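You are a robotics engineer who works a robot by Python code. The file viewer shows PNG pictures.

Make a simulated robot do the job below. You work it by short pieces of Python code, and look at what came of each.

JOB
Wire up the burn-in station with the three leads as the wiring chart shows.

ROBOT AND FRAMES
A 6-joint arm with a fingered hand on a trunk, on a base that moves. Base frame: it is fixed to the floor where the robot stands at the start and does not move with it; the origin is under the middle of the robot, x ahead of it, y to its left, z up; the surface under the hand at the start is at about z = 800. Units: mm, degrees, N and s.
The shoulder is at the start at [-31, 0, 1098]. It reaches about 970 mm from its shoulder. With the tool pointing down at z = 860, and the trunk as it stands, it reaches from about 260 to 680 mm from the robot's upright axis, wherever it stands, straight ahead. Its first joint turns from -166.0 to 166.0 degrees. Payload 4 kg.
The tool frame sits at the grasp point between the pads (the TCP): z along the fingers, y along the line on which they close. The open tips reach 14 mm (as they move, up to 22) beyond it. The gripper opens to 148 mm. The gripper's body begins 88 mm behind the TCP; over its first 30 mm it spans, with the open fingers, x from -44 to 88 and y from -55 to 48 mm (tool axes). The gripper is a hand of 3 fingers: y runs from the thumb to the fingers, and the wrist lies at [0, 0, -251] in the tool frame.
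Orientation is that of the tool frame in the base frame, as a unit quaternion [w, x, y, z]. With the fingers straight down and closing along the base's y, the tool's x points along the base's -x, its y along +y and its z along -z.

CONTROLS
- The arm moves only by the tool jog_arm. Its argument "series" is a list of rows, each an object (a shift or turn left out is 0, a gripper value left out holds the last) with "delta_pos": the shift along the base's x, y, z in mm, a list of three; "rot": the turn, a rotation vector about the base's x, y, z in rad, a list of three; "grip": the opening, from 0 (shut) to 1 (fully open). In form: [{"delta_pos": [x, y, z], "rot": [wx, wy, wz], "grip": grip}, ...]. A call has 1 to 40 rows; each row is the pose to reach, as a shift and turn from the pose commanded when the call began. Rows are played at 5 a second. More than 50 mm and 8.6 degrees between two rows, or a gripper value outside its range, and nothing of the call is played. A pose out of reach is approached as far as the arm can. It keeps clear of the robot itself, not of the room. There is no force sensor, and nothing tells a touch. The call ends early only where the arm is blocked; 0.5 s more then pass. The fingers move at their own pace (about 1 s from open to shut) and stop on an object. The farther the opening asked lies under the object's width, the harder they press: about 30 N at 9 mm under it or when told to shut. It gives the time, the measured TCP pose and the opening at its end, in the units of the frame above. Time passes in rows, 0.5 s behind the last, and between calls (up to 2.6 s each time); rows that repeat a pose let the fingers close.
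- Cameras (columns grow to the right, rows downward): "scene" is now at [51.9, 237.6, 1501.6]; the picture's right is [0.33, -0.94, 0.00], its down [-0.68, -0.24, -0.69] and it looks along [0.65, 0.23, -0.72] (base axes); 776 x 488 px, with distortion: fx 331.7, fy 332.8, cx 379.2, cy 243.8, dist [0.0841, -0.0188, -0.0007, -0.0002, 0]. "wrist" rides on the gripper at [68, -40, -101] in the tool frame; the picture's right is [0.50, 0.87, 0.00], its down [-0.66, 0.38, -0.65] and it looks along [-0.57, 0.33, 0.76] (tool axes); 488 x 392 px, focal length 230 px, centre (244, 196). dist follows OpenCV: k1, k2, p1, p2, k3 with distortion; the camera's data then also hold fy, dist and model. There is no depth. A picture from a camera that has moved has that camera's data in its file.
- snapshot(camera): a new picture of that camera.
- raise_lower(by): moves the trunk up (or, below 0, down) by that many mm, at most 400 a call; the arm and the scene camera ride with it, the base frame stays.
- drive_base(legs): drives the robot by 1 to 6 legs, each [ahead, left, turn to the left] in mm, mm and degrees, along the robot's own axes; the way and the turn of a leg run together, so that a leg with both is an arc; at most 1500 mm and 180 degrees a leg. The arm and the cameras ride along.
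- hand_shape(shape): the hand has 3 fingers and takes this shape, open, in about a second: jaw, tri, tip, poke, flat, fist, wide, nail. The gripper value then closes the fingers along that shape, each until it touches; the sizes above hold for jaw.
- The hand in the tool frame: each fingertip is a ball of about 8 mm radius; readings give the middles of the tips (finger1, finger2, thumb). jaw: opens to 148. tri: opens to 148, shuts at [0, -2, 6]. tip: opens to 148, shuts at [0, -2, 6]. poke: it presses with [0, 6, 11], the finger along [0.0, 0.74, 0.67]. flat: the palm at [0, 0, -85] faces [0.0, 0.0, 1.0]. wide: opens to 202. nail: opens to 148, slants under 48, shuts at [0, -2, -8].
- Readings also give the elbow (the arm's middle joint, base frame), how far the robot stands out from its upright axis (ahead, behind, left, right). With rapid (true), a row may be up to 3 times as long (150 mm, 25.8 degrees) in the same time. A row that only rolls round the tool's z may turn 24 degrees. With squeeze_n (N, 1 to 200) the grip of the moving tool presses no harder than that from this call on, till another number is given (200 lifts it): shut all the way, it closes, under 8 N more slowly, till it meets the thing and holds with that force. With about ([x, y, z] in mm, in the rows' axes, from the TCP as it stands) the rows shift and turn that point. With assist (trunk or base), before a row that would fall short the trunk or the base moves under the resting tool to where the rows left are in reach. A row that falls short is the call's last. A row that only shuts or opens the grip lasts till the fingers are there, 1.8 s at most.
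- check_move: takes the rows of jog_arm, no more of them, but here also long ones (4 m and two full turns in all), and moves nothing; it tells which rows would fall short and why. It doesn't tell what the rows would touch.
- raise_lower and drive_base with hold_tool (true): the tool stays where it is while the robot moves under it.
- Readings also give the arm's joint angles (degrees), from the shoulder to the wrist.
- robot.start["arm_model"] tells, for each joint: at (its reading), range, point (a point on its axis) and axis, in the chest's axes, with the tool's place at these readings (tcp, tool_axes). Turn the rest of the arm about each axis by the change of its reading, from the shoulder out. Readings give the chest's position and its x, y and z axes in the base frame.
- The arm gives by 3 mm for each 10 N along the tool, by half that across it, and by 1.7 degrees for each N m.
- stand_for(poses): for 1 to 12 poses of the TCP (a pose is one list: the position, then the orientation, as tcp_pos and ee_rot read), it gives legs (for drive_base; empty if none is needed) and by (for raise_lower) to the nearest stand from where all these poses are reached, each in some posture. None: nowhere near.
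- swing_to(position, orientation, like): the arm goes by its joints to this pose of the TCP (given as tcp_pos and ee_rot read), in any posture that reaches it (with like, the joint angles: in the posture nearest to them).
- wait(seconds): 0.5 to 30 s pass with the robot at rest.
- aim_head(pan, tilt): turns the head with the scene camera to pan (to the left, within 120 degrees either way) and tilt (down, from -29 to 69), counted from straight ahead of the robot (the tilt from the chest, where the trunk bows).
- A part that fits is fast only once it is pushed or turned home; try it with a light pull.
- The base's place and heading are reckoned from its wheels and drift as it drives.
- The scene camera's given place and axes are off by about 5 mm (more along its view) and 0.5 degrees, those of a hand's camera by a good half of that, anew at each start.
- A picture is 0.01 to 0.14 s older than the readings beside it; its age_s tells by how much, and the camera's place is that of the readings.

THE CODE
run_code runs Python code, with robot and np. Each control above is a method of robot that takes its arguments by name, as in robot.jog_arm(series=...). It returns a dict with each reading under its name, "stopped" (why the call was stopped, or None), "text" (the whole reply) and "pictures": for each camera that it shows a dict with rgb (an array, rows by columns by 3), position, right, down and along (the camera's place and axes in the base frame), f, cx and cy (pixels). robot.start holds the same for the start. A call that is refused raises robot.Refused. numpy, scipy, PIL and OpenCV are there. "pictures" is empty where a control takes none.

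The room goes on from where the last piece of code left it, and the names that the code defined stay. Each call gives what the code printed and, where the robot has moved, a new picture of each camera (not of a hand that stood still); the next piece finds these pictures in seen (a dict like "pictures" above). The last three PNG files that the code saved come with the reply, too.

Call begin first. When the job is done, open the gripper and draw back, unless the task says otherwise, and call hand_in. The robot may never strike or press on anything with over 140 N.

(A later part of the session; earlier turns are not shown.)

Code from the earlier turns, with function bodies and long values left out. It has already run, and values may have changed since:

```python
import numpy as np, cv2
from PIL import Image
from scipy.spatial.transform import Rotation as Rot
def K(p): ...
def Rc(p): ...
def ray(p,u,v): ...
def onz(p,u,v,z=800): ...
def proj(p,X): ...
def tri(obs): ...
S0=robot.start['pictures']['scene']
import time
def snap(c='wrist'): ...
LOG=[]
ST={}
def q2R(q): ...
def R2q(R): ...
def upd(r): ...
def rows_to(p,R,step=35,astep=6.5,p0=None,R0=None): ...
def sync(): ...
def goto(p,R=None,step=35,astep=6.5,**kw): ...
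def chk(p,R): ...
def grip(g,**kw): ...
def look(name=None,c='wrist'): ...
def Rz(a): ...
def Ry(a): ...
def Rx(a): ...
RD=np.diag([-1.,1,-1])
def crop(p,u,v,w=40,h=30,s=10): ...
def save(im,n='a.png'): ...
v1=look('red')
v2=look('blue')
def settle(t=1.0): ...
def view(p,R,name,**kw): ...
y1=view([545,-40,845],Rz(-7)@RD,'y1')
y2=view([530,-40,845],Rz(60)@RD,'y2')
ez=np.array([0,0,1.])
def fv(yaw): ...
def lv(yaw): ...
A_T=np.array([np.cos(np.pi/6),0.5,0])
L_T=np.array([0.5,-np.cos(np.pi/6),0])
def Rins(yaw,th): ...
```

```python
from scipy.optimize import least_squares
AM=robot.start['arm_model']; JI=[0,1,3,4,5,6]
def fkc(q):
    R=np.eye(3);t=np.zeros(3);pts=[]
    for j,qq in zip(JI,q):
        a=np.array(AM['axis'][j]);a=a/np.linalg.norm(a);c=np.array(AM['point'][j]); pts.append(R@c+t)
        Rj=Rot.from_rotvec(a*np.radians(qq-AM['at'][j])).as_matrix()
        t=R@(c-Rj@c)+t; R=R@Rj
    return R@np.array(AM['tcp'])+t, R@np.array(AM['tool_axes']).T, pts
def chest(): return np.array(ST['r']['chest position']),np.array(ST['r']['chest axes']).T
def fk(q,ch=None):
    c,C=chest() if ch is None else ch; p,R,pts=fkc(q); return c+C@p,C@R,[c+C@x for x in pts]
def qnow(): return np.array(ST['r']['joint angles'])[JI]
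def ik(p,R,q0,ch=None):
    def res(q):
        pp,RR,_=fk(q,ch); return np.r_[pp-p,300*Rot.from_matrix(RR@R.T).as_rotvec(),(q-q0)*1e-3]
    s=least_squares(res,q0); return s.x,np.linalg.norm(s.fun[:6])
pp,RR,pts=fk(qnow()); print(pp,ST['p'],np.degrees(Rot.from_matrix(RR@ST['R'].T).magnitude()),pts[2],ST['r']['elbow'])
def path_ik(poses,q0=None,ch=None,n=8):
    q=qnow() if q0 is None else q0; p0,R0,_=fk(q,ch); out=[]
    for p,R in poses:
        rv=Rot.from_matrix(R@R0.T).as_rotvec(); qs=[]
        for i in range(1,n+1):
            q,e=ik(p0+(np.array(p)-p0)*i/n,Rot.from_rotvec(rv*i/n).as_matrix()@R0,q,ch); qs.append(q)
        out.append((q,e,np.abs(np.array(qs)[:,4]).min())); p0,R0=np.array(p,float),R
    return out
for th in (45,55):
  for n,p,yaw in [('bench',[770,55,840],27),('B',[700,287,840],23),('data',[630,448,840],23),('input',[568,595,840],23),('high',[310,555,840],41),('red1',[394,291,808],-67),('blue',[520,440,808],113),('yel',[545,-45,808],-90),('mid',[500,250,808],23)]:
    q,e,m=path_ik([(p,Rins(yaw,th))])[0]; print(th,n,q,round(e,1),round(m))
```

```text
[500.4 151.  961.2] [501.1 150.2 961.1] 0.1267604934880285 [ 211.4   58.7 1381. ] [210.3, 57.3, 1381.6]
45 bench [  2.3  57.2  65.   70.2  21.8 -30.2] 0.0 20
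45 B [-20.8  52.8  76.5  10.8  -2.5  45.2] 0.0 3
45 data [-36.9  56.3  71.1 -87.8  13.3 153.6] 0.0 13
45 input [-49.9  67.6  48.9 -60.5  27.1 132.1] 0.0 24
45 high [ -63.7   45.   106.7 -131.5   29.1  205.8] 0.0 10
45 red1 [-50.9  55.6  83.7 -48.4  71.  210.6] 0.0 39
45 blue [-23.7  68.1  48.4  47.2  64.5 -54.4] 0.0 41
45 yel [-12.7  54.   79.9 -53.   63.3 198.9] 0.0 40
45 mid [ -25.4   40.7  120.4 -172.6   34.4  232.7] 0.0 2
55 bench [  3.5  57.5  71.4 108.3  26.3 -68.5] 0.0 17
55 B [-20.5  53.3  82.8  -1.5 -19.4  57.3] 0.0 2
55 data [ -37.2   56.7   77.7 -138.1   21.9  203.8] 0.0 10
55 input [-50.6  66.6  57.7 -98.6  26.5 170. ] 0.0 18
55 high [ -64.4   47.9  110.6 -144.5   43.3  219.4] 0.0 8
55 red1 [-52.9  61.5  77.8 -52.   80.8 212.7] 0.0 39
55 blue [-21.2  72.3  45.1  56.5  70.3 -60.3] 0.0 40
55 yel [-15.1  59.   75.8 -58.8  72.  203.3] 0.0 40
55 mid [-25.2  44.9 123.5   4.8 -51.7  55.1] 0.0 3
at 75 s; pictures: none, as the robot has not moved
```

```python
goto([480,200,1020],Rins(23,0))
r=upd(robot.drive_base(legs=[[60,25,0]])); print(r['text'])
r=upd(robot.raise_lower(by=50)); print(r['text']); settle(); sync()
qn=np.array([-20,45,110,0,-45,55.])
for th in (45,55):
  for n,p,yaw in [('bench',[770,55,840],27),('B',[700,287,840],23),('data',[630,448,840],23),('input',[568,595,840],23),('high',[310,555,840],41),('red1',[394,291,808],-67),('blue',[520,440,808],113),('yel',[545,-45,808],-90),('mid',[520,250,808],23)]:
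    q,e,m=path_ik([(p,Rins(yaw,th))],q0=qn)[0]; print(th,n,q,round(e,1),round(m))
print(ik(np.array([620,260,980]),Rins(23,60),qn))
```

```text
clock: 77.5
tcp_pos: [541.9, 225.4, 1020.3]
ee_rot: [0.002, 0.894, 0.447, -0.002]
width: 146.9
shape: jaw
fingertips: [[71.4, 41.0, 5.7], [-70.0, 40.3, 5.9], [0.0, -82.1, 6.0]]
joint angles: [-22.8, 23.1, 0.0, 86.4, -4.1, 62.5, 61.4]
elbow: [245.1, 96.4, 1398.8]
trunk travel left (down, up): [-250.0, 67.0]
robot x, y, heading: [60.8, 25.2, -0.2]
stands out: [569.0, 292.0, 361.0, 260.0]
chest position: [-0.7, 25.4, 1103.9]
chest axes: [[0.988, -0.0005, -0.1547], [0.0005, 1.0, -0.0002], [0.1547, 0.0001, 0.988]]
head pan, tilt: [19.5, 46.1]
clock: 78.8
tcp_pos: [540.6, 226.6, 1071.3]
ee_rot: [0.003, 0.894, 0.447, 0.0]
width: 146.9
shape: jaw
fingertips: [[71.4, 41.0, 5.7], [-70.0, 40.3, 5.9], [0.0, -82.1, 6.0]]
joint angles: [-23.0, 24.0, 0.0, 90.2, -2.9, 60.5, 61.2]
elbow: [248.7, 95.4, 1460.3]
trunk travel left (down, up): [-300.0, 17.0]
robot x, y, heading: [61.1, 25.4, -0.2]
stands out: [567.0, 260.0, 361.0, 260.0]
chest position: [12.6, 24.5, 1154.3]
chest axes: [[0.995, -0.0004, -0.0996], [0.0004, 1.0, -0.0001], [0.0996, 0.0, 0.995]]
head pan, tilt: [19.5, 46.1]
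45 bench [  5.1  57.3  84.1 -72.2 -23.6 107.2] 0.0 24
45 B [-20.9  53.9  94.4  -0.4 -18.6  57.3] 0.0 19
45 data [-39.1  56.7  89.1  44.  -20.1  26.6] 0.0 20
45 input [-53.4  64.9  70.9  86.9 -24.3  -7.5] 0.0 24
45 high [-70.7  51.1 114.6  42.2 -38.1  42.4] 0.0 38
45 red1 [-55.4  59.   96.1 132.1 -62.   42.1] 0.0 49
45 blue [ -24.2   65.    73.5 -122.   -53.   107.6] 0.0 41
45 yel [-11.7  56.5  96.1 118.8 -53.8  33.6] 0.0 49
45 mid [-25.3  50.2 127.7   4.4 -48.3  56.9] 0.0 45
55 bench [  6.5  59.4  87.8 -52.7 -35.3  86.7] 0.0 35
55 B [-20.6  56.2  98.5  -1.5 -35.1  58.1] 0.0 35
55 data [-39.7  58.9  93.3  28.4 -34.6  42.6] 0.0 35
55 input [-54.4  66.3  75.6  60.2 -32.9  19.4] 0.0 33
55 high [-72.2  55.4 116.8  36.5 -53.   50.2] 0.0 48
55 red1 [-57.6  64.9  89.7 130.9 -72.6  43.6] 0.0 51
55 blue [ -21.5   69.3   70.5 -114.6  -61.2  100.7] 0.0 46
55 yel [-14.6  61.6  91.9 115.7 -63.6  37.8] 0.0 50
55 mid [-25.2  56.  129.3   3.4 -65.6  57.8] 0.0 47
(array([-21.5,  32.8, 123.8,  -0.5, -41.9,  57.7]), np.float64(4.227444122884101e-06))
at 80 s; pictures: scene, wrist
```

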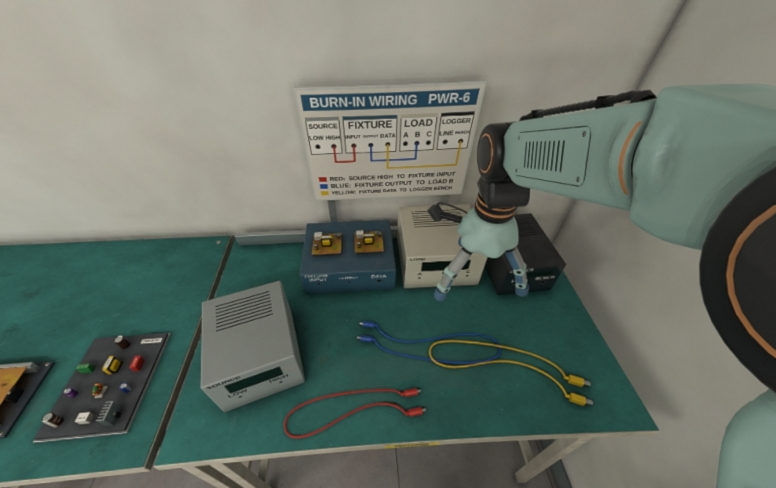

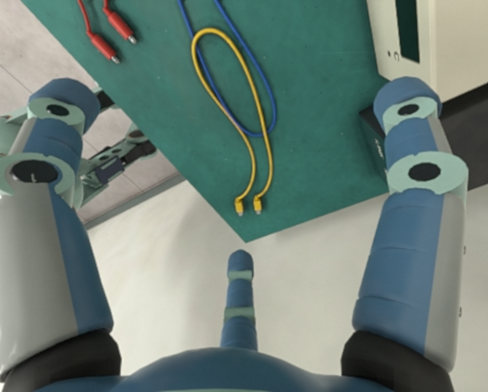

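```python
OLD=list(LOG); LOG.clear()
def swing(p,R,q):
    like=[q[0],q[1],0,q[2],q[3],q[4],q[5]]
    r=upd(robot.swing_to(position=[float(x) for x in p],orientation=R2q(R),like=[float(x) for x in like])); settle(0.5); ST['cp']=np.array(p,float);ST['cR']=R.copy(); print(ST['p'],ST['r']['joint angles']); return r
q,_=ik(np.array([600,255,1020]),Rins(23,60),qn)
swing([600,255,1020],Rins(23,60),q)
view(np.array([700,287,885])-110*fv(23),Rins(23,55),'B1')
save(crop(LOG[-1],244,196,244,196,2.5),'a.png')
```

```text
[ 601.5  254.1 1021.3] [-22.2, 25.2, 0.0, 128.0, 0.4, -38.2, 57.1]
0 B1 [599.2 244.4 885.8] err [0.5 0.4 0.8] [-20.2, 44.0, 0.0, 123.3, -2.1, -47.9, 58.1]
at 85 s; pictures: scene, wrist, a.png
```

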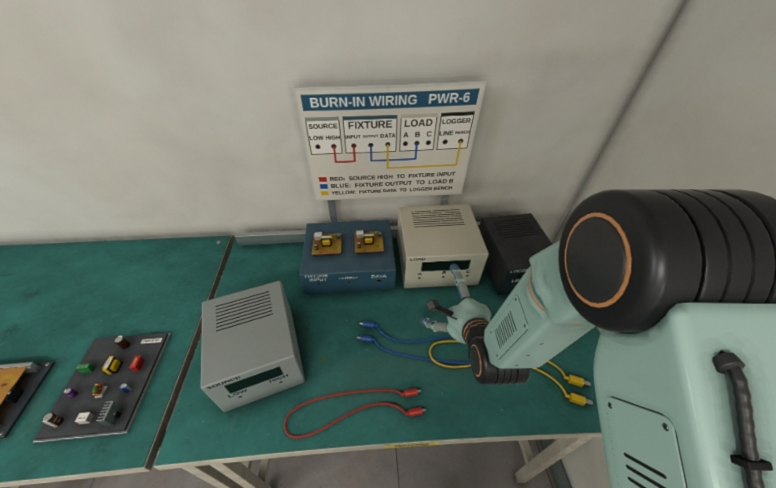

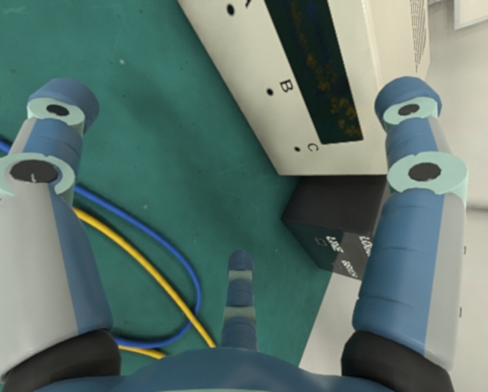

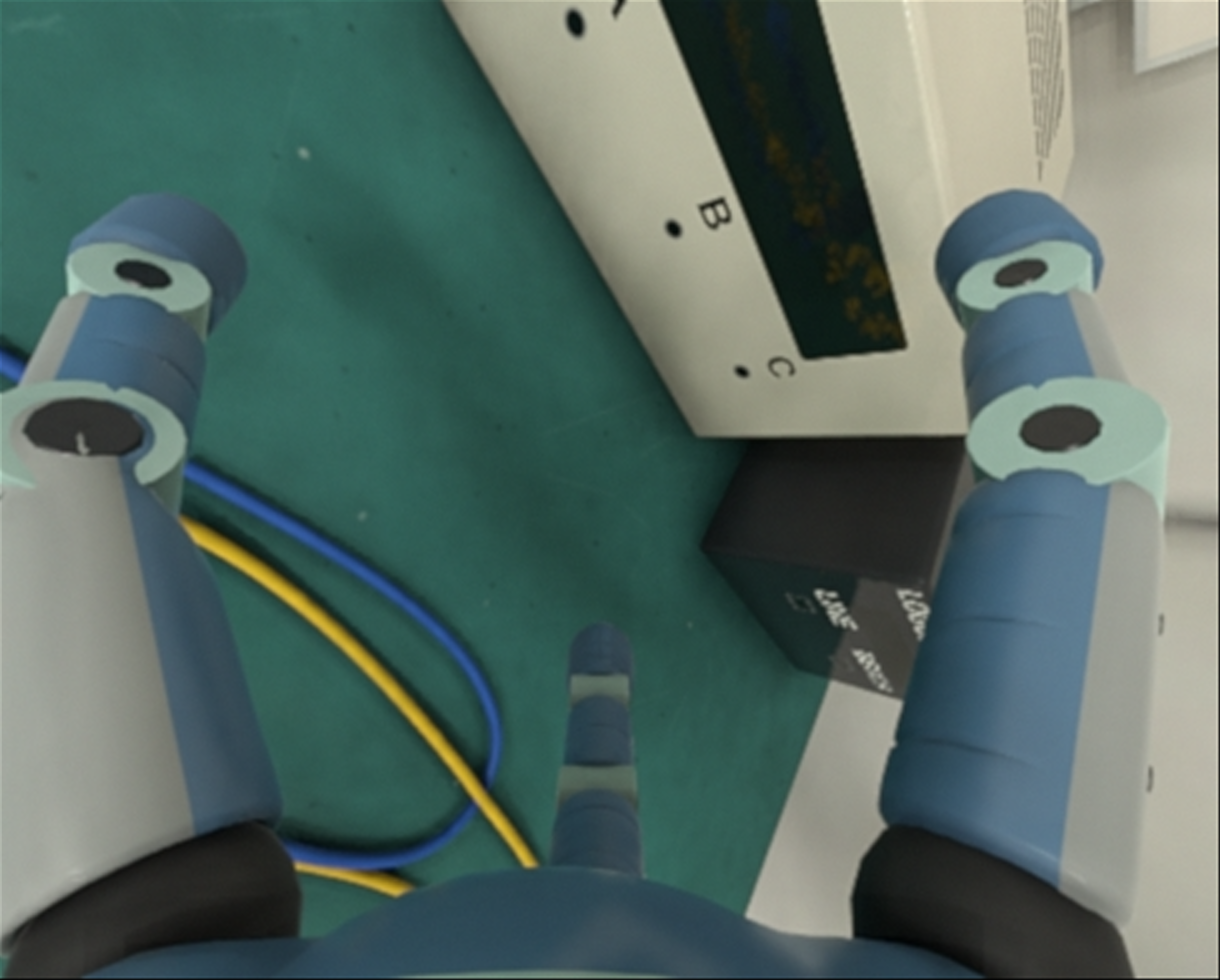

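```python
def Rv(yaw,th,roll): return Rins(yaw,th)@Rz(roll)
def vw(S,psi,d,lat,z,yaw,th,roll,name):
    p=np.array([S[0],S[1],z],float)-d*fv(psi)+lat*lv(psi); return view(p,Rv(yaw,th,roll),name)
B=[700,287];BE=[770,55];DA=[630,448];OU=[600,520]
vw(B,23,90,20,880,30,55,0,'B2')
vw(B,23,95,30,900,23,60,-60,'B3')
vw(B,23,95,0,900,23,55,-120,'B4')
vw(BE,27,100,0,900,27,55,-120,'BE1')
vw(BE,27,95,30,900,27,60,-50,'BE2')
vw(BE,27,90,25,880,35,55,0,'BE3')
vw(B,23,120,0,900,23,55,0,'B5')
vw(DA,23,90,20,885,30,55,0,'DA1')
vw(DA,23,95,0,900,30,60,-60,'DA2')
vw(DA,23,95,0,900,30,55,-120,'DA3')
def sheet(idx,n='a.png',cols=3):
    ims=[]
    for i in idx:
        im=LOG[i]['rgb'].copy(); cv2.putText(im,f"{i} {LOG[i]['name']}",(5,380),0,0.7,(255,255,0),2); ims.append(im)
    while len(ims)%cols: ims.append(ims[0]*0)
    save(np.vstack([np.hstack(ims[k:k+cols]) for k in range(0,len(ims),cols)]),n)
sheet([1,2,3,4,5,6,8,9,10])
```

```text
1 B2 [611.4 270.4 880. ] err [2.1 0.2 0. ] [-19.7, 45.6, 0.0, 118.9, -10.5, -44.6, 60.1]
2 B3 [601.8 277.  899.5] err [ 1.  -0.5 -0.5] [-24.4, 44.6, 0.0, 122.5, 2.6, -52.3, -2.9]
3 B4 [613.7 248.9 899.5] err [ 1.1 -1.  -0.5] [-20.4, 42.3, 0.0, 121.4, -1.6, -44.1, -61.8]
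4 BE1 [679.5   7.9 901. ] err [-1.4 -1.7  1. ] [13.4, 45.3, 0.0, 109.7, -53.2, -42.7, -40.1]
5 BE2 [672.1  40.  899. ] err [ 0.4  1.4 -1. ] [10.9, 46.7, 0.0, 113.3, -45.1, -50.2, 22.5]
6 BE3 [677.8  36.7 879.7] err [-0.7  0.3 -0.3] [12.6, 49.0, 0.0, 106.0, -61.4, -44.6, 81.4]
7 B5 [590.4 238.7 899.3] err [ 0.9 -1.4 -0.7] [-20.1, 41.2, 0.0, 126.0, -2.0, -47.5, 57.6]
pose err [-0.8 -0.4 -2.4] 0.15
8 DA1 [538.5 431.  882.6] err [-0.8 -0.2 -2.4] [-43.0, 47.6, 0.0, 114.3, 18.9, -42.7, 49.9]
9 DA2 [543.2 412.1 899.5] err [ 0.6  1.2 -0.5] [-40.9, 46.6, 0.0, 118.4, 14.7, -50.6, -7.5]
10 DA3 [543.9 411.3 899.4] err [ 1.3  0.4 -0.6] [-40.7, 44.4, 0.0, 116.9, 16.4, -41.8, -69.4]
at 116 s; pictures: scene, wrist, a.png
```

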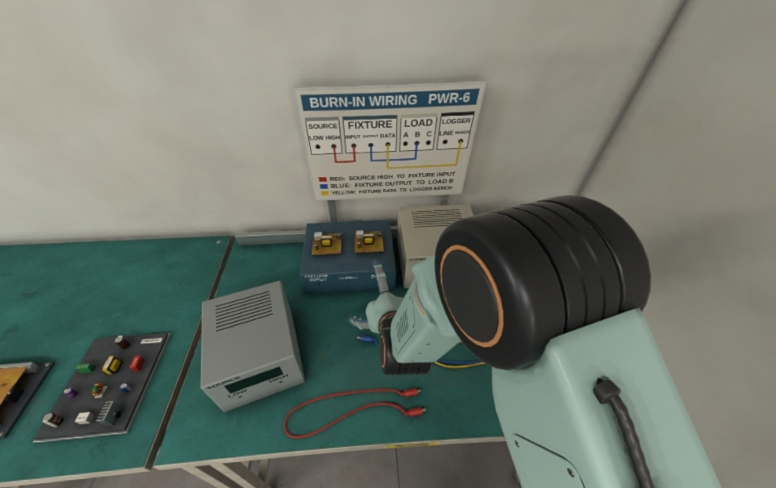

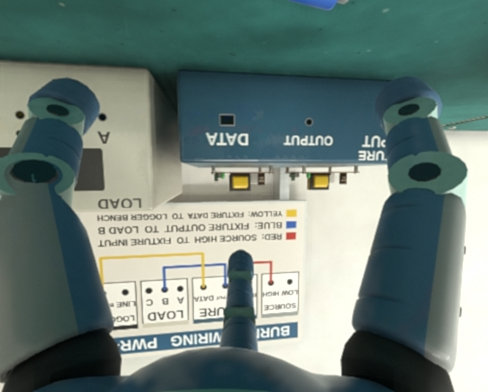

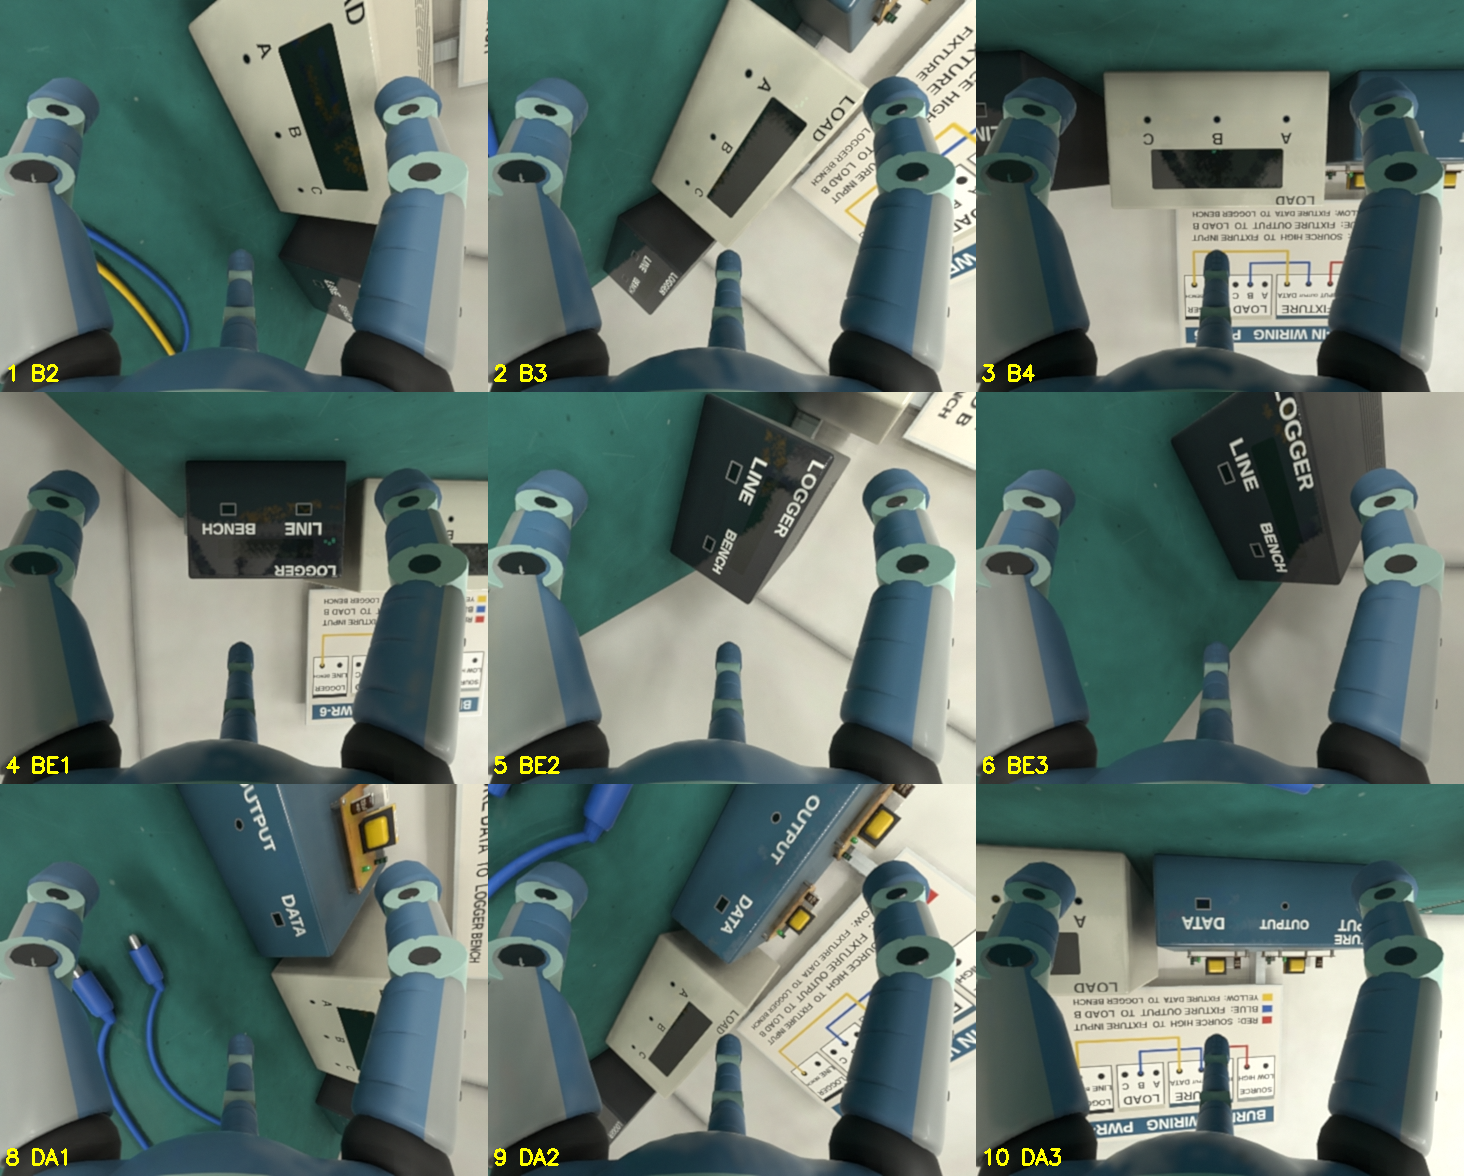

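```python
def onvert(p,u,v,xy):
    o,r=ray(p,u,v); t=np.dot(np.array(xy)-o[:2],r[:2])/np.dot(r[:2],r[:2]); return o+t*r
fr=onz(S0,180+367/3,230+342/3); print(fr); t=onvert(S0,180+335/3,230+252/3,fr[:2]); print(t)
for u,v in [(335,252),(295,50),(64,106),(60,333)]: print(onz(S0,180+u/3,230+v/3,t[2]))
print(onz(S0,180+297/3,230+337/3,841))
vw(OU,23,90,0,900,40,55,-120,'OU1')
vw(OU,23,90,0,900,50,55,-70,'OU2')
sheet([11,12],cols=2)
```

```text
[335.5 521.9 800. ]
[334.7 522.6 924.5]
[334.7 522.6 924.5]
[486.4 645.6 924.5]
[380.5 773.8 924.5]
[231.  651.6 924.5]
[306.4 553.8 841. ]
11 OU1 [517.1 485.5 900.4] err [-0.1  0.7  0.4] [-45.3, 46.3, 0.0, 111.8, 10.5, -37.9, -68.6]
12 OU2 [515.9 484.2 899.8] err [-1.3 -0.6 -0.2] [-40.9, 46.1, 0.0, 111.7, -8.9, -36.9, -11.3]
at 121 s; pictures: scene, wrist, a.png
```

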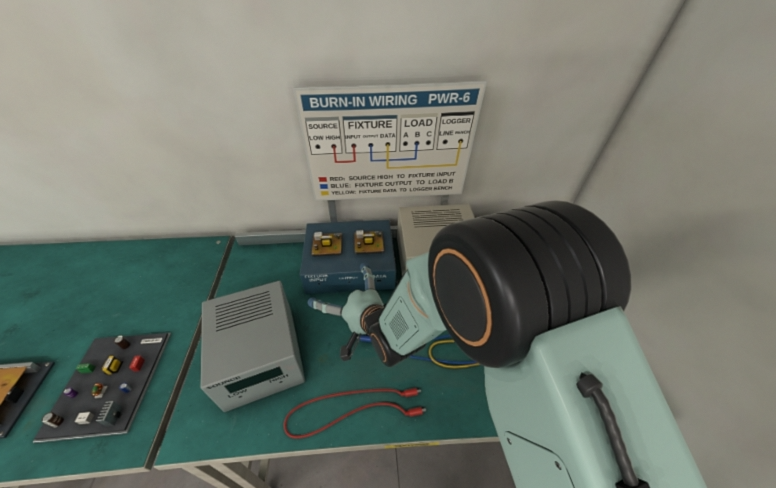

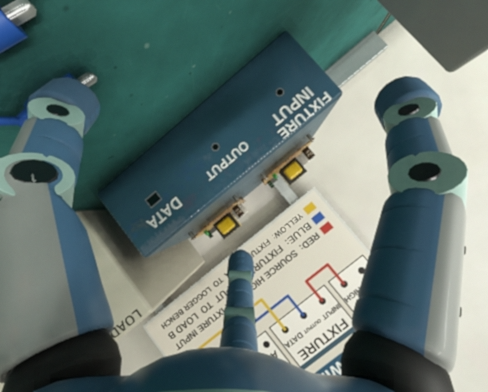

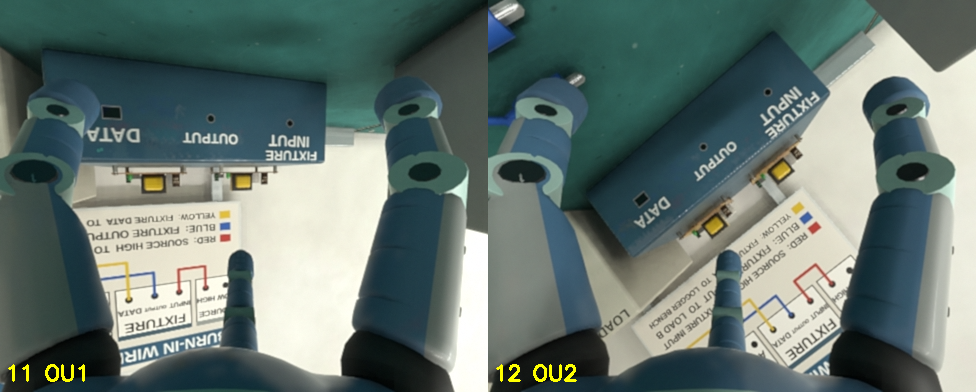

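```python
HI=[306,554]
for q,e,m in path_ik([([480,420,950],Rv(45,55,-70)),([330,380,950],Rv(55,55,-70)),([234,470,920],Rv(50,55,-70)),([234,492,900],Rv(41,55,-120)),([234,492,900],Rv(50,55,0))]): print(q,round(e,2),round(m))
goto([480,420,950],Rv(45,55,-70)); goto([330,380,950],Rv(55,55,-70)); goto([245,440,930],Rv(55,55,-70))
vw(HI,41,95,15,900,50,55,-60,'HI1')
vw(HI,41,95,0,900,41,55,-120,'HI2')
vw(HI,41,90,20,885,50,55,0,'HI3')
vw(HI,41,110,-30,920,60,50,-30,'HI4')
sheet([13,14,15,16],cols=2)
```

```text
[-40.2  34.2 127.6  -2.9 -41.  -13.7] 0.0 38
[-47.1  29.9 150.7  -4.8 -59.1 -15.6] 0.0 43
[-77.   39.4 142.4  29.3 -60.4 -14.2] 0.0 60
[-82.2  44.4 134.4  44.1 -58.6 -65.4] 0.0 58
[-77.6  43.6 137.7  30.  -59.9  55.5] 0.0 56
pose err [-0.3 -0.1  2.9] 0.13
pose err [25.9  8.5  0.2] 1.87
pose err [26.4 10.   1.6] 1.87
pose err [27.1  9.9  2.3] 1.64
13 HI1 [251.5 513.  902.2] err [27.  10.   2.2] [-76.4, 43.7, 0.0, 133.2, 31.7, -56.0, -6.8]
pose err [25.2  8.8  0.3] 1.93
14 HI2 [259.5 500.5 900.3] err [25.2  8.8  0.3] [-79.1, 45.0, 0.0, 131.7, 43.2, -58.2, -66.6]
pose err [26.2  9.8  0.3] 1.9
15 HI3 [251.1 519.9 885.3] err [26.1  9.9  0.3] [-75.8, 45.8, 0.0, 131.2, 30.0, -54.9, 53.9]
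pose err [24.9  7.7  0.6] 1.79
16 HI4 [267.8 466.9 920.7] err [25.1  7.7  0.7] [-65.2, 34.4, 0.0, 140.7, 11.6, -47.6, 22.4]
at 138 s; pictures: scene, wrist, a.png
```

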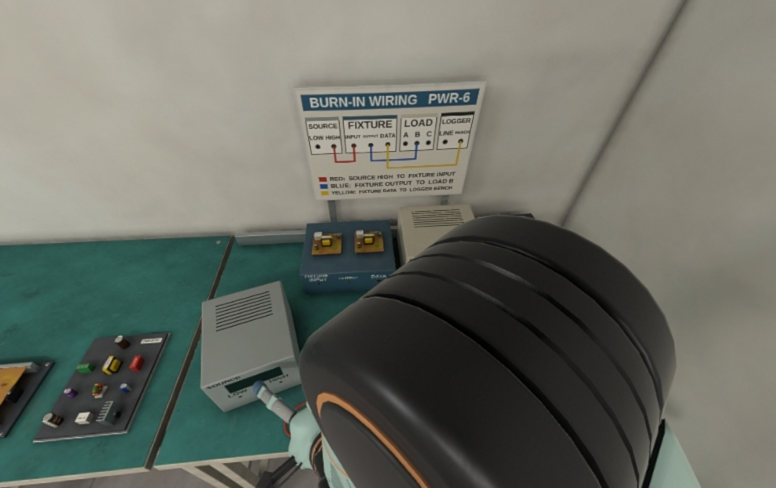

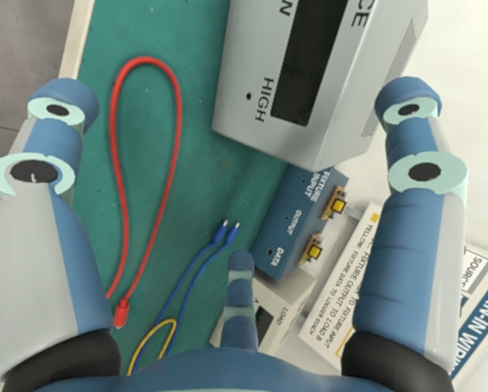

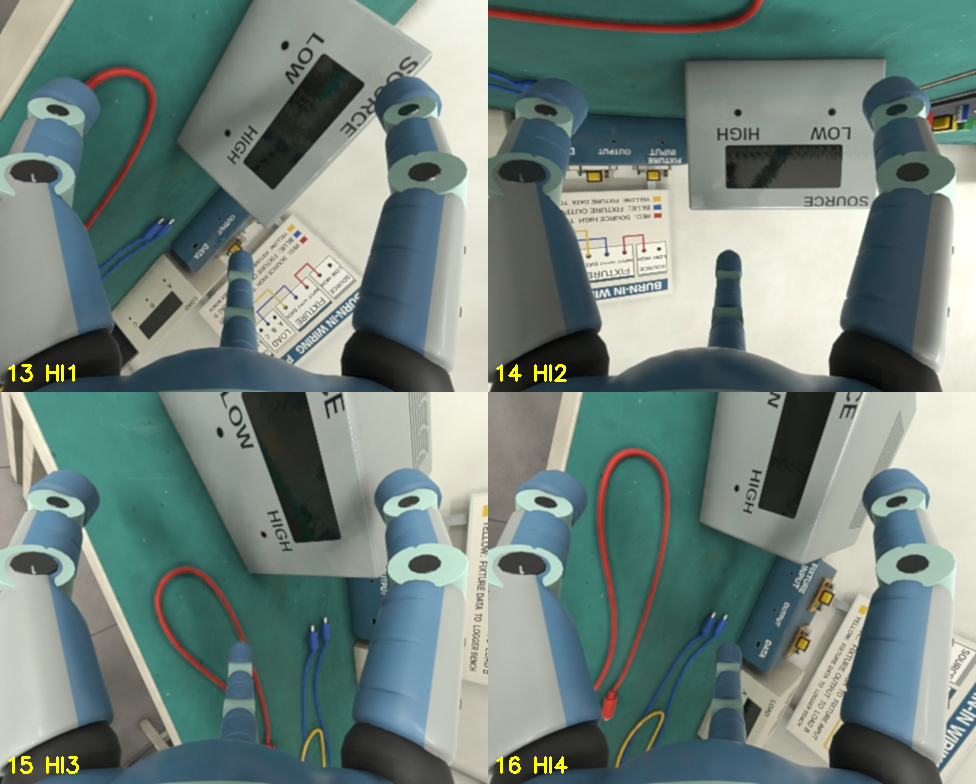

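```python
sync()
ini={'A':tri([(LOG[1],247,58),(LOG[2],261,73),(LOG[3],310,119)]),
'B':tri([(LOG[1],278,135),(LOG[2],224,136),(LOG[3],241,119)]),
'C':tri([(LOG[1],301,190),(LOG[2],199,182),(LOG[3],171,119)]),
'LINE':tri([(LOG[4],304,117),(LOG[5],246,80),(LOG[6],250,81)]),
'BENCH':tri([(LOG[4],228,117),(LOG[5],222,151),(LOG[6],281,158)]),
'DATA':tri([(LOG[8],278,135),(LOG[9],234,120),(LOG[10],227,120),(LOG[11],113,113)]),
'OUTPUT':tri([(LOG[8],239,40),(LOG[9],288,34),(LOG[10],309,121),(LOG[11],211,118)]),
'INPUT':tri([(LOG[12],280,92),(LOG[11],290,123)]),
'HIGH':tri([(LOG[13],227,133),(LOG[14],250,112),(LOG[15],263,142)]),
'LOW':tri([(LOG[13],285,45),(LOG[14],344,112),(LOG[15],220,41)])}
for k,v in ini.items(): print(k,v)
SK={k:v[0] for k,v in ini.items()}
def psi_of(a,b):
    d=SK[a]-SK[b]; return np.degrees(np.arctan2(d[1],d[0]))-90
PSI={}
for ks in (['A','B','C'],['LINE','BENCH'],['INPUT','OUTPUT','DATA'],['LOW','HIGH']):
    for k in ks: PSI[k]=psi_of(ks[0],ks[-1])
print(PSI)
def rect(p,C,e1,e2,w=14,h=14,s=6):
    a=(np.arange(int(2*w*s))+0.5)/s-w; b=(np.arange(int(2*h*s))+0.5)/s-h
    aa,bb=np.meshgrid(a,b); X=C+aa[...,None]*e1+bb[...,None]*e2
    uv=proj(p,X.reshape(-1,3)).reshape(aa.shape+(2,)).astype(np.float32)
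    return cv2.remap(p['rgb'],uv[...,0],uv[...,1],cv2.INTER_CUBIC),aa,bb
USE={'A':[0,1,2,3],'B':[0,1,2,3,7],'C':[0,1,2,3,7],'LINE':[4,5,6],'BENCH':[4,5,6],'DATA':[8,9,10,11,12],'OUTPUT':[8,9,10,11,12],'INPUT':[11,12],'HIGH':[13,14,15,16],'LOW':[13,14,15]}
rows=[]
for k,idx in USE.items():
    ims=[rect(LOG[i],SK[k],-lv(PSI[k]),-ez,12,12,5)[0] for i in idx]
    while len(ims)<5: ims.append(ims[0]*0)
    rows.append(np.vstack(ims))
save(np.hstack(rows))
```

```text
A (array([681. , 349.3, 839.8]), [3.87, 1.68, 3.21])
B (array([706. , 286.1, 839.5]), [2.92, 1.98, 2.93])
C (array([732.8, 223.5, 839.7]), [2.18, 1.38, 2.38])
LINE (array([739.6, 103.1, 841. ]), [2.02, 1.17, 1.54])
BENCH (array([772.8,  38.7, 840.7]), [2.15, 0.93, 1.26])
DATA (array([635.5, 447.2, 841.8]), [3.11, 2.42, 1.85, 3.93])
OUTPUT (array([604.7, 523.4, 840.7]), [3.6, 1.75, 1.52, 4.07])
INPUT (array([570. , 593. , 843.2]), [1.58, 1.58])
HIGH (array([315. , 555.2, 842. ]), [1.35, 1.95, 2.93])
LOW (array([263. , 617.7, 842.6]), [0.88, 1.86, 2.32])
{'A': np.float64(22.39519310179537), 'B': np.float64(22.39519310179537), 'C': np.float64(22.39519310179537), 'LINE': np.float64(27.23411311353108), 'BENCH': np.float64(27.23411311353108), 'INPUT': np.float64(24.188771283036132), 'OUTPUT': np.float64(24.188771283036132), 'DATA': np.float64(24.188771283036132), 'LOW': np.float64(39.84735997981386), 'HIGH': np.float64(39.84735997981386)}
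at 138 s; pictures: a.png
```

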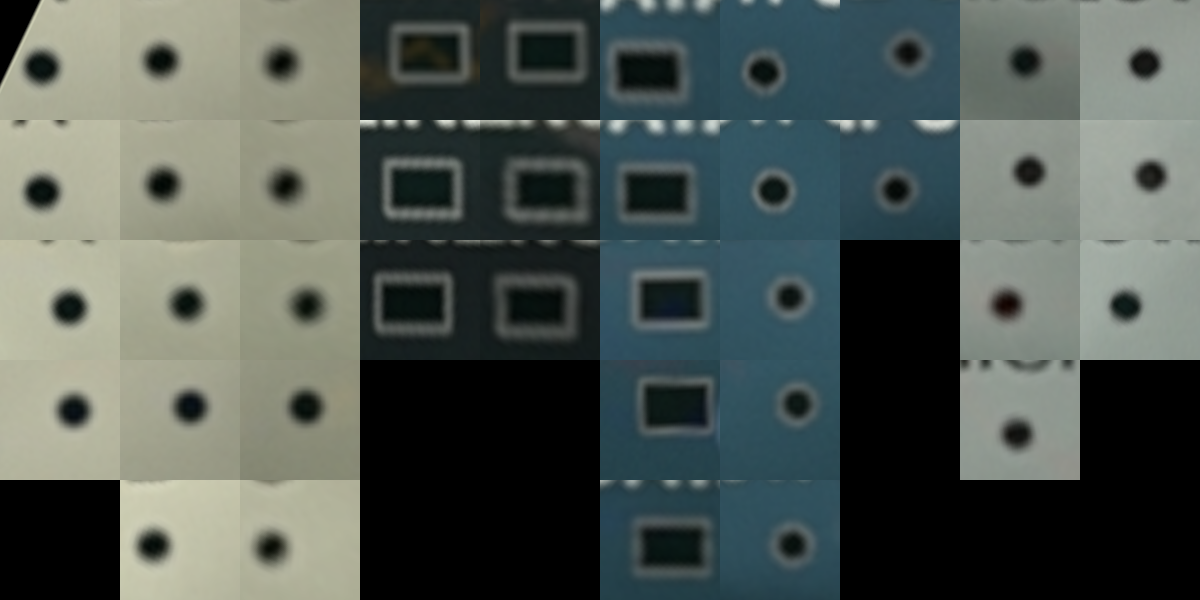

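```python
from scipy import ndimage as ndi
from scipy.optimize import minimize
def sock_px(p,C,psi,square,srch=5):
    s=6; e1=-lv(psi); e2=-ez
    im,aa,bb=rect(p,C,e1,e2,18,16,s); g=cv2.GaussianBlur(im.astype(np.float32).mean(2),(0,0),1.5)
    wa,wb=(9,7) if square else (5.5,5.5)
    da,db=np.meshgrid(np.arange(-wa,wa+.01,.33),np.arange(-wb,wb+.01,.33))
    T=np.where((np.abs(da)<6.2)&(np.abs(db)<4.3),-1.,np.where((np.abs(da)<7.9)&(np.abs(db)<6),2.,0)) if square else np.where(np.hypot(da,db)<3,-1.,0.)
    T=T-T.mean()
    def samp(c): return ndi.map_coordinates(g,[(c[1]+db+16)*s-.5,(c[0]+da+18)*s-.5],order=1)
    best=max(((samp((a,b))*T).sum(),a,b) for a in np.arange(-srch,srch+.1,.5) for b in np.arange(-srch,srch+.1,.5))
    def cost(c):
        x=samp(c); d=x-x[::-1,::-1]; d=d-da*(d*da).sum()/(da*da).sum()-db*(d*db).sum()/(db*db).sum(); return (d*d).mean()
    c=minimize(cost,best[1:],method='Nelder-Mead',options=dict(initial_simplex=np.array(best[1:])+np.array([[0,0],[.3,0],[0,.3]]),xatol=.005)).x
    return proj(p,C+c[0]*e1+c[1]*e2),c
OBS=[]
for k,idx in USE.items():
    for i in idx:
        if k=='A' and i==0: continue
        uv,c=sock_px(LOG[i],SK[k],PSI[k],k in('LINE','BENCH','DATA')); OBS.append((k,i,uv))
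# nominal camera in tool frame
ts=[];Rs=[]
for p in LOG: ts.append(p['tR'].T@(p['position']-p['tp'])); Rs.append(p['tR'].T@Rc(p))
np.set_printoptions(precision=2)
T0=np.mean(ts,0); R0c=Rot.from_matrix(Rs).mean().as_matrix(); print(T0,np.std(ts,0),[round(np.degrees(Rot.from_matrix(R@R0c.T).magnitude()),2) for R in Rs])
def calcam(p,x):
    q=dict(p); Rn=Rc(p); U,_,Vt=np.linalg.svd(Rn); Rn=U@Vt
    q['position']=p['position']+Rn@x[:3]; R=Rn@Rot.from_rotvec(np.radians(x[3:6])).as_matrix()
    q['right'],q['down'],q['along']=R.T; q['f']=p['f']*(1+x[6]/100); return q
names=list(USE)
def res(x):
    cams={i:calcam(LOG[i],x[:7]) for i in set(o[1] for o in OBS)}; X=x[7:].reshape(-1,3)
    return np.r_[np.concatenate([proj(cams[i],X[names.index(k)])-uv for k,i,uv in OBS]),x[6]*1.0]
s=least_squares(res,np.r_[np.zeros(7),np.concatenate([SK[k] for k in names])])
print(s.x[:7],np.sqrt(np.mean(s.fun**2))); 
for k,X in zip(names,s.x[7:].reshape(-1,3)): print(k,X)
for (k,i,uv),e in zip(OBS,s.fun[:-1].reshape(-1,2)): print(k,i,e,end=' | ')
```

```text
[  68.27  -39.6  -102.05] [0.49 0.73 0.78] [np.float64(0.12), np.float64(0.1), np.float64(0.18), np.float64(0.14), np.float64(0.18), np.float64(0.2), np.float64(0.23), np.float64(0.14), np.float64(0.14), np.float64(0.13), np.float64(0.03), np.float64(0.09), np.float64(0.15), np.float64(0.13), np.float64(0.17), np.float64(0.09), np.float64(0.08)]
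[ 0.93 -5.37  2.58 -1.16  0.45  0.87  0.1 ] 0.5054254051203888
A [679.63 348.99 842.74]
B [704.97 287.87 842.35]
C [729.3  226.63 842.5 ]
LINE [739.75 103.35 843.48]
BENCH [770.43  39.87 843.24]
DATA [634.8  449.21 842.27]
OUTPUT [603.34 523.46 843.07]
INPUT [568.91 594.46 845.13]
HIGH [315.45 557.13 843.49]
LOW [264.25 618.84 844.47]
A 1 [0.98 1.16] | A 2 [ 0.64 -0.8 ] | A 3 [ 0.76 -0.38] | B 0 [-0.53 -0.29] | B 1 [0.55 0.55] | B 2 [ 0.23 -0.53] | B 3 [ 0.42 -0.2 ] | B 7 [0.58 0.54] | C 0 [-0.68 -0.49] | C 1 [-0.03 -0.11] | C 2 [ 0.1  -0.17] | C 3 [-0.29  0.36] | C 7 [0.33 0.54] | LINE 4 [-0.59  0.15] | LINE 5 [0.09 0.42] | LINE 6 [-0.73 -0.56] | BENCH 4 [-0.52  0.42] | BENCH 5 [0.05 0.18] | BENCH 6 [-0.68 -0.5 ] | DATA 8 [-0.42 -0.7 ] | DATA 9 [-0.75  0.35] | DATA 10 [0.36 0.47] | DATA 11 [-0.35 -0.64] | DATA 12 [0.69 0.71] | OUTPUT 8 [-0.4  -0.48] | OUTPUT 9 [-0.47  0.59] | OUTPUT 10 [0.31 0.3 ] | OUTPUT 11 [ 0.06 -0.79] | OUTPUT 12 [0.37 0.62] | INPUT 11 [ 0.3  -0.48] | INPUT 12 [0.14 0.51] | HIGH 13 [-0.45 -0.45] | HIGH 14 [-0.42  0.08] | HIGH 15 [0.41 0.53] | HIGH 16 [ 0.56 -0.83] | LOW 13 [ 0.1  -0.81] | LOW 14 [-0.55  0.49] | LOW 15 [0.08 0.3 ] |
at 138 s; pictures: none, as the robot has not moved
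```

```python
def cmdp(S,psi,d,lat,z,yaw,th,roll): return np.array([S[0],S[1],z],float)-d*fv(psi)+lat*lv(psi),Rv(yaw,th,roll)
CM=[cmdp(*a) for a in [(B,23,110,0,885,23,55,0),(B,23,90,20,880,30,55,0),(B,23,95,30,900,23,60,-60),(B,23,95,0,900,23,55,-120),(BE,27,100,0,900,27,55,-120),(BE,27,95,30,900,27,60,-50),(BE,27,90,25,880,35,55,0),(B,23,120,0,900,23,55,0),(DA,23,90,20,885,30,55,0),(DA,23,95,0,900,30,60,-60),(DA,23,95,0,900,30,55,-120),(OU,23,90,0,900,40,55,-120),(OU,23,90,0,900,50,55,-70)]]
def mk(p,tp,tR):
    q=dict(p); q['position']=tp+tR@T0; q['right'],q['down'],q['along']=(tR@R0c).T; return q
def poses_of(i):
    p=LOG[i]; U,_,Vt=np.linalg.svd(Rc(p)); Ra=U@Vt@R0c.T
    return [(p['position']-Ra@T0,Ra),(p['tp'],p['tR']),CM[i]]
def mix(ps,w,wr):
    return sum(a*x[0] for a,x in zip(w,ps))/sum(w), Rot.from_matrix([x[1] for x in ps]).mean(weights=wr).as_matrix()
O2=[o for o in OBS if o[1]<13]; n2=names[:8]
for w,wr in [((1,0,0),)*2,((0,1,0),)*2,((0,0,1),)*2,((1,1,0),)*2,((0,1,1),)*2,((1,0,1),)*2,((1,1,1),)*2]:
    base={i:mk(LOG[i],*mix(poses_of(i),w,wr)) for i in range(13)}
    def res(x):
        cams={i:calcam(base[i],x[:7]) for i in base}; X=x[7:].reshape(-1,3)
        return np.r_[np.concatenate([proj(cams[i],X[n2.index(k)])-uv for k,i,uv in O2]),x[6]*1.0]
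    s=least_squares(res,np.r_[np.zeros(7),np.concatenate([SK[k] for k in n2])])
    print(w,s.x[:7],round(np.sqrt(np.mean(s.fun**2)),3),s.x[7:].reshape(-1,3)[:,2])
for i in range(13):
    a=poses_of(i); print(i,a[0][0]-a[2][0],a[1][0]-a[2][0],np.degrees(Rot.from_matrix(a[0][1]@a[2][1].T).as_rotvec()),np.degrees(Rot.from_matrix(a[1][1]@a[2][1].T).as_rotvec()))
```

```text
(1, 0, 0) [ 1.32 -5.02  1.01 -1.59  0.4   0.78  0.11] 0.487 [844.81 844.65 845.02 845.51 845.49 844.62 845.34 848.  ]
(0, 1, 0) [ 1.48 -0.06 -0.42 -0.89  0.44  0.53  0.26] 0.496 [847.37 847.36 847.59 847.39 847.28 847.95 848.3  849.26]
(0, 0, 1) [ 2.86  2.01  0.28 -0.78 -0.08  0.55  0.24] 0.632 [850.48 850.47 850.7  849.68 849.7  849.78 849.98 850.89]
(1, 1, 0) [ 1.53 -2.47  0.32 -1.23  0.39  0.64  0.18] 0.43 [846.1  846.02 846.3  846.47 846.41 846.3  846.83 848.66]
(0, 1, 1) [ 2.18  0.99 -0.05 -0.83  0.18  0.54  0.25] 0.468 [848.95 848.95 849.17 848.56 848.52 848.91 849.19 850.12]
(1, 0, 1) [ 2.04 -1.4   0.64 -1.19  0.17  0.67  0.16] 0.47 [847.72 847.64 847.94 847.68 847.67 847.32 847.78 849.59]
(1, 1, 1) [ 1.93 -0.94  0.31 -1.08  0.25  0.62  0.2 ] 0.424 [847.61 847.55 847.82 847.59 847.55 847.53 847.95 849.48]
0 [0.68 0.32 1.24] [0.46 0.38 0.8 ] [ 0.3  -0.06  0.14] [ 0.37 -0.09  0.23]
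1 [0.52 0.81 0.87] [2.06 0.16 0.  ] [ 0.01  0.12 -0.08] [ 0.04  0.11 -0.17]
2 [ 0.62  0.33 -0.32] [ 0.97 -0.5  -0.5 ] [0.18 0.15 0.11] [0.04 0.14 0.22]
3 [ 1.69 -1.22 -0.7 ] [ 1.15 -0.98 -0.5 ] [ 0.23 -0.09 -0.1 ] [ 0.3   0.04 -0.09]
4 [-0.89 -1.93  0.98] [-1.4 -1.7  1. ] [ 0.09 -0.23 -0.18] [ 0.07 -0.26 -0.  ]
5 [-0.29  0.48 -0.01] [ 0.37  1.4  -1.  ] [ 0.1  -0.2   0.17] [ 0.08 -0.39  0.26]
6 [ 0.78 -1.7   0.22] [-0.66  0.28 -0.3 ] [-0.07 -0.09  0.11] [-0.07  0.01  0.31]
7 [ 1.03 -0.44 -1.08] [ 0.86 -1.41 -0.7 ] [-0.18 -0.1   0.27] [-0.23  0.01  0.19]
8 [-1.7   0.42 -2.1 ] [-0.84 -0.24 -2.4 ] [-0.07 -0.07  0.08] [-0.15  0.01 -0.  ]
9 [-0.06  0.9  -0.49] [ 0.65  1.22 -0.5 ] [-0.1  -0.24 -0.03] [-0.05 -0.2  -0.15]
10 [ 1.72  0.63 -1.32] [ 1.35  0.42 -0.6 ] [-0.1   0.12 -0.03] [-0.09  0.09 -0.02]
11 [-0.98  0.48  0.53] [-0.05  0.67  0.4 ] [0.18 0.09 0.1 ] [0.25 0.03 0.08]
12 [ 0.38  0.2  -0.43] [-1.25 -0.63 -0.2 ] [ 0.11 -0.12 -0.09] [ 0.2  -0.02 -0.02]
at 138 s; pictures: none, as the robot has not moved
```

```python
def avgpose(p):
    U,_,Vt=np.linalg.svd(Rc(p)); Ra=U@Vt@R0c.T
    ps=[(p['position']-Ra@T0,Ra),(p['tp'],p['tR'])]; w=[1,1]
    if 'cp' in p: ps.append((p['cp'],p['cR'])); w.append(0.6)
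    return mix(ps,w,w)
for i in range(13): LOG[i]['cp'],LOG[i]['cR']=CM[i]
VIEWS=[mk(p,*avgpose(p)) for p in LOG[:17]+OLD]
X0=np.array([1.9,-0.9,0.3,-1.08,0.25,0.62,0.2])
# hand mask
hm=np.zeros((392,488),np.uint8)
for poly in ([(0,140),(20,95),(45,70),(105,80),(100,150),(95,215),(130,345),(200,340),(215,300),(222,243),(258,243),(265,340),(335,335),(350,230),(372,160),(368,85),(410,68),(448,90),(450,140),(475,160),(470,392),(0,392)],): cv2.fillPoly(hm,[np.array(poly)],1)
def rectm(p,C,e1,e2,w,h,s):
    a=(np.arange(int(2*w*s))+0.5)/s-w; b=(np.arange(int(2*h*s))+0.5)/s-h
    aa,bb=np.meshgrid(a,b); X=C+aa[...,None]*e1+bb[...,None]*e2
    c=(X-p['position'])@Rc(p); z=np.maximum(c[...,2],1e-3)
    u=(c[...,0]/z*p['f']+p['cx']).astype(np.float32); v=(c[...,1]/z*p['f']+p['cy']).astype(np.float32)
    im=cv2.remap(p['rgb'],u,v,cv2.INTER_CUBIC); m=(cv2.remap(1-hm,u,v,cv2.INTER_NEAREST)>0)&(c[...,2]>20)&(u>3)&(u<484)&(v>3)&(v<388)
    n=np.cross(e1,e2); dist=np.linalg.norm(X-p['position'],axis=2); res_=dist/p['f']/np.sqrt(abs(np.dot(C-p['position'],n))/dist)
    return im,m,res_
cams=[calcam(v,X0) for v in VIEWS]
SK1={}
for k in names: SK1[k]=tri([(cams[i],*uv) for kk,i,uv in OBS if kk==k])[0]
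SK=SK1
for ks in (['A','B','C'],['LINE','BENCH'],['INPUT','OUTPUT','DATA'],['LOW','HIGH']):
    for k in ks: PSI[k]=psi_of(ks[0],ks[-1])
print(SK,PSI)
# speckles
SP=[]
for i,c in enumerate(cams):
    im=c['rgb'].astype(np.float32); g=im.mean(2)
    green=((im[...,1]>im[...,0]*1.25)&(im[...,1]>im[...,2]*0.98)&(im[...,1]>45)).astype(np.uint8); green=cv2.morphologyEx(green,cv2.MORPH_CLOSE,np.ones((5,5)))
    ok=cv2.erode(green*(1-hm),np.ones((13,13)),borderValue=0)>0
    d=(cv2.GaussianBlur(g,(0,0),1.1)-cv2.GaussianBlur(g,(0,0),3))/cv2.GaussianBlur(g,(0,0),3)*100
    for sg in (1,-1):
        dd=d*sg; pk=(dd==ndi.maximum_filter(dd,7))&(dd>3.0)&ok
        for v,u in zip(*np.nonzero(pk)):
            H=np.array([[dd[v,u+1]-2*dd[v,u]+dd[v,u-1],(dd[v+1,u+1]-dd[v+1,u-1]-dd[v-1,u+1]+dd[v-1,u-1])/4],[0,dd[v+1,u]-2*dd[v,u]+dd[v-1,u]]]);H[1,0]=H[0,1]
            ev=np.linalg.eigvalsh(H)
            if ev[1]>0 or ev[0]/ev[1]>4: continue
            o=-np.linalg.solve(H,[(dd[v,u+1]-dd[v,u-1])/2,(dd[v+1,u]-dd[v-1,u])/2]); uv=np.array([u,v])+o
            X=onz(c,*uv,800)
            if np.linalg.norm(X-c['position'])<330 and ray(c,*uv)[1][2]<-0.3: SP.append((i,sg,uv,X))
print(len(SP),np.bincount([s[0] for s in SP]))
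import matplotlib; 
```

```text
{'A': array([672.33, 344.19, 847.59]), 'B': array([696.74, 284.75, 847.46]), 'C': array([720.53, 225.21, 847.7 ]), 'LINE': array([733.49,  99.77, 847.7 ]), 'BENCH': array([763.63,  37.66, 847.57]), 'DATA': array([628.23, 445.72, 847.41]), 'OUTPUT': array([597.54, 518.37, 848.02]), 'INPUT': array([564.01, 587.95, 849.84]), 'HIGH': array([311.63, 552.51, 848.23]), 'LOW': array([260.49, 612.95, 849.29])} {'A': np.float64(22.049843618103424), 'B': np.float64(22.049843618103424), 'C': np.float64(22.049843618103424), 'LINE': np.float64(25.87909615937093), 'BENCH': np.float64(25.87909615937093), 'INPUT': np.float64(24.298830459319007), 'OUTPUT': np.float64(24.298830459319007), 'DATA': np.float64(24.298830459319007), 'LOW': np.float64(40.23502392669778), 'HIGH': np.float64(40.23502392669778)}
538 [21 24  9 19 10 13 20 26 25 10 19 26 13  7 10 18  8 41 27 29 24 18 30 43 48]
Traceback (most recent call last):
  File "code17", line 45, in <module>
    import matplotlib;
    ^^^^^^^^^^^^^^^^^
ModuleNotFoundError: No module named 'matplotlib'
at 138 s; pictures: none, as the robot has not moved
```

```python
from scipy.cluster.hierarchy import fclusterdata
from scipy.sparse import lil_matrix
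def cluster(cams,zt,thr):
    X=np.array([np.r_[onz(cams[i],*uv,zt)[:2],sg*100] for i,sg,uv,_ in SP]); lab=fclusterdata(X,thr,'distance',method='average'); tr=[]
    for l in set(lab):
        m=np.nonzero(lab==l)[0]; vs=[SP[j][0] for j in m]
        if len(m)>=2 and len(set(vs))==len(vs): tr.append((X[m,:2].mean(0),[(SP[j][0],SP[j][2]) for j in m]))
    return tr
for zt in (796,798,800,802,804,806):
    tr=cluster(cams,zt,3); print(zt,len(tr),sum(len(t[1]) for t in tr))
NV=len(VIEWS)
def viewcam(i,x):
    v=VIEWS[i]; d=x[11+6*i:17+6*i]; q=dict(v); tp=v['position']-Rc(v)@R0c.T@T0
    Rd=Rot.from_rotvec(np.radians(d[3:])).as_matrix(); pos=tp+d[:3]+Rd@(v['position']-tp); R=Rd@Rc(v)
    if i>=17: pos=Rz(x[9])@pos+[x[7],x[8],0]; R=Rz(x[9])@R
    q['position']=pos; q['right'],q['down'],q['along']=R.T; return calcam(q,x[:7])
def pj(p,X):
    c=(np.atleast_2d(X)-p['position'])@Rc(p); return c[:,:2]/c[:,2:]*p['f']+[p['cx'],p['cy']]
def BA(tr,x0):
    ob=[(names.index(k),i,uv,0.12) for k,i,uv in OBS]+[(len(names)+j,i,uv,0.25) for j,t in enumerate(tr) for i,uv in t[1]]
    pi=np.array([o[0] for o in ob]);vi=np.array([o[1] for o in ob]);UV=np.array([o[2] for o in ob]);sg=np.array([o[3] for o in ob])
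    n0=11+6*NV; n1=n0+3*len(names)
    def res(x):
        P=np.vstack([x[n0:n1].reshape(-1,3),np.c_[x[n1:].reshape(-1,2),np.full(len(tr),x[10])]]); e=np.zeros_like(UV)
        for i in range(NV):
            m=vi==i
            if m.any(): e[m]=(pj(viewcam(i,x),P[pi[m]])-UV[m])/sg[m,None]
        return np.r_[e.ravel(),x[6]/0.5,x[:3]/3,x[7:9]/3,x[9]/.3,(x[11:n0].reshape(-1,6)/[.5,.5,.5,.1,.1,.1]).ravel()]
    x=np.r_[x0[:n0],np.concatenate([SK[k] for k in names]),np.concatenate([t[0] for t in tr])]
    s=least_squares(res,x,loss='soft_l1',f_scale=2,max_nfev=25)
    e=s.fun[:2*len(ob)].reshape(-1,2)*sg[:,None]; cov=np.linalg.inv(s.jac.T@s.jac)
    print('cal',s.x[:11],'sd',np.sqrt(np.diag(cov))[:11]); print('med err',np.median(np.linalg.norm(e[:len(OBS)],axis=1)),np.median(np.linalg.norm(e[len(OBS):],axis=1)),len(ob),'pose sd',s.x[11:n0].reshape(-1,6).std(0))
    return s.x,s.x[n0:n1].reshape(-1,3)
x0=np.r_[X0,0,0,0,801,np.zeros(6*NV)]
t0=time.time(); tr=[t for t in cluster(cams,801,4) if len(t[1])>=3]; xb,PS=BA(tr,x0); print(time.time()-t0)
```

```text
796 59 136
798 81 189
800 103 254
802 111 301
804 113 305
806 107 267
cal [  3.24  -0.1    2.12  -0.2    0.03   0.26   0.27   1.64  -1.32   0.11 800.12] sd [0.24 0.5  0.54 0.06 0.05 0.05 0.13 0.9  0.97 0.09 0.53]
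med err 0.03185050384370903 0.08630969243017846 237 pose sd [0.35 0.35 0.37 0.04 0.04 0.09]
24.74478816986084
at 138 s; pictures: none, as the robot has not moved
```

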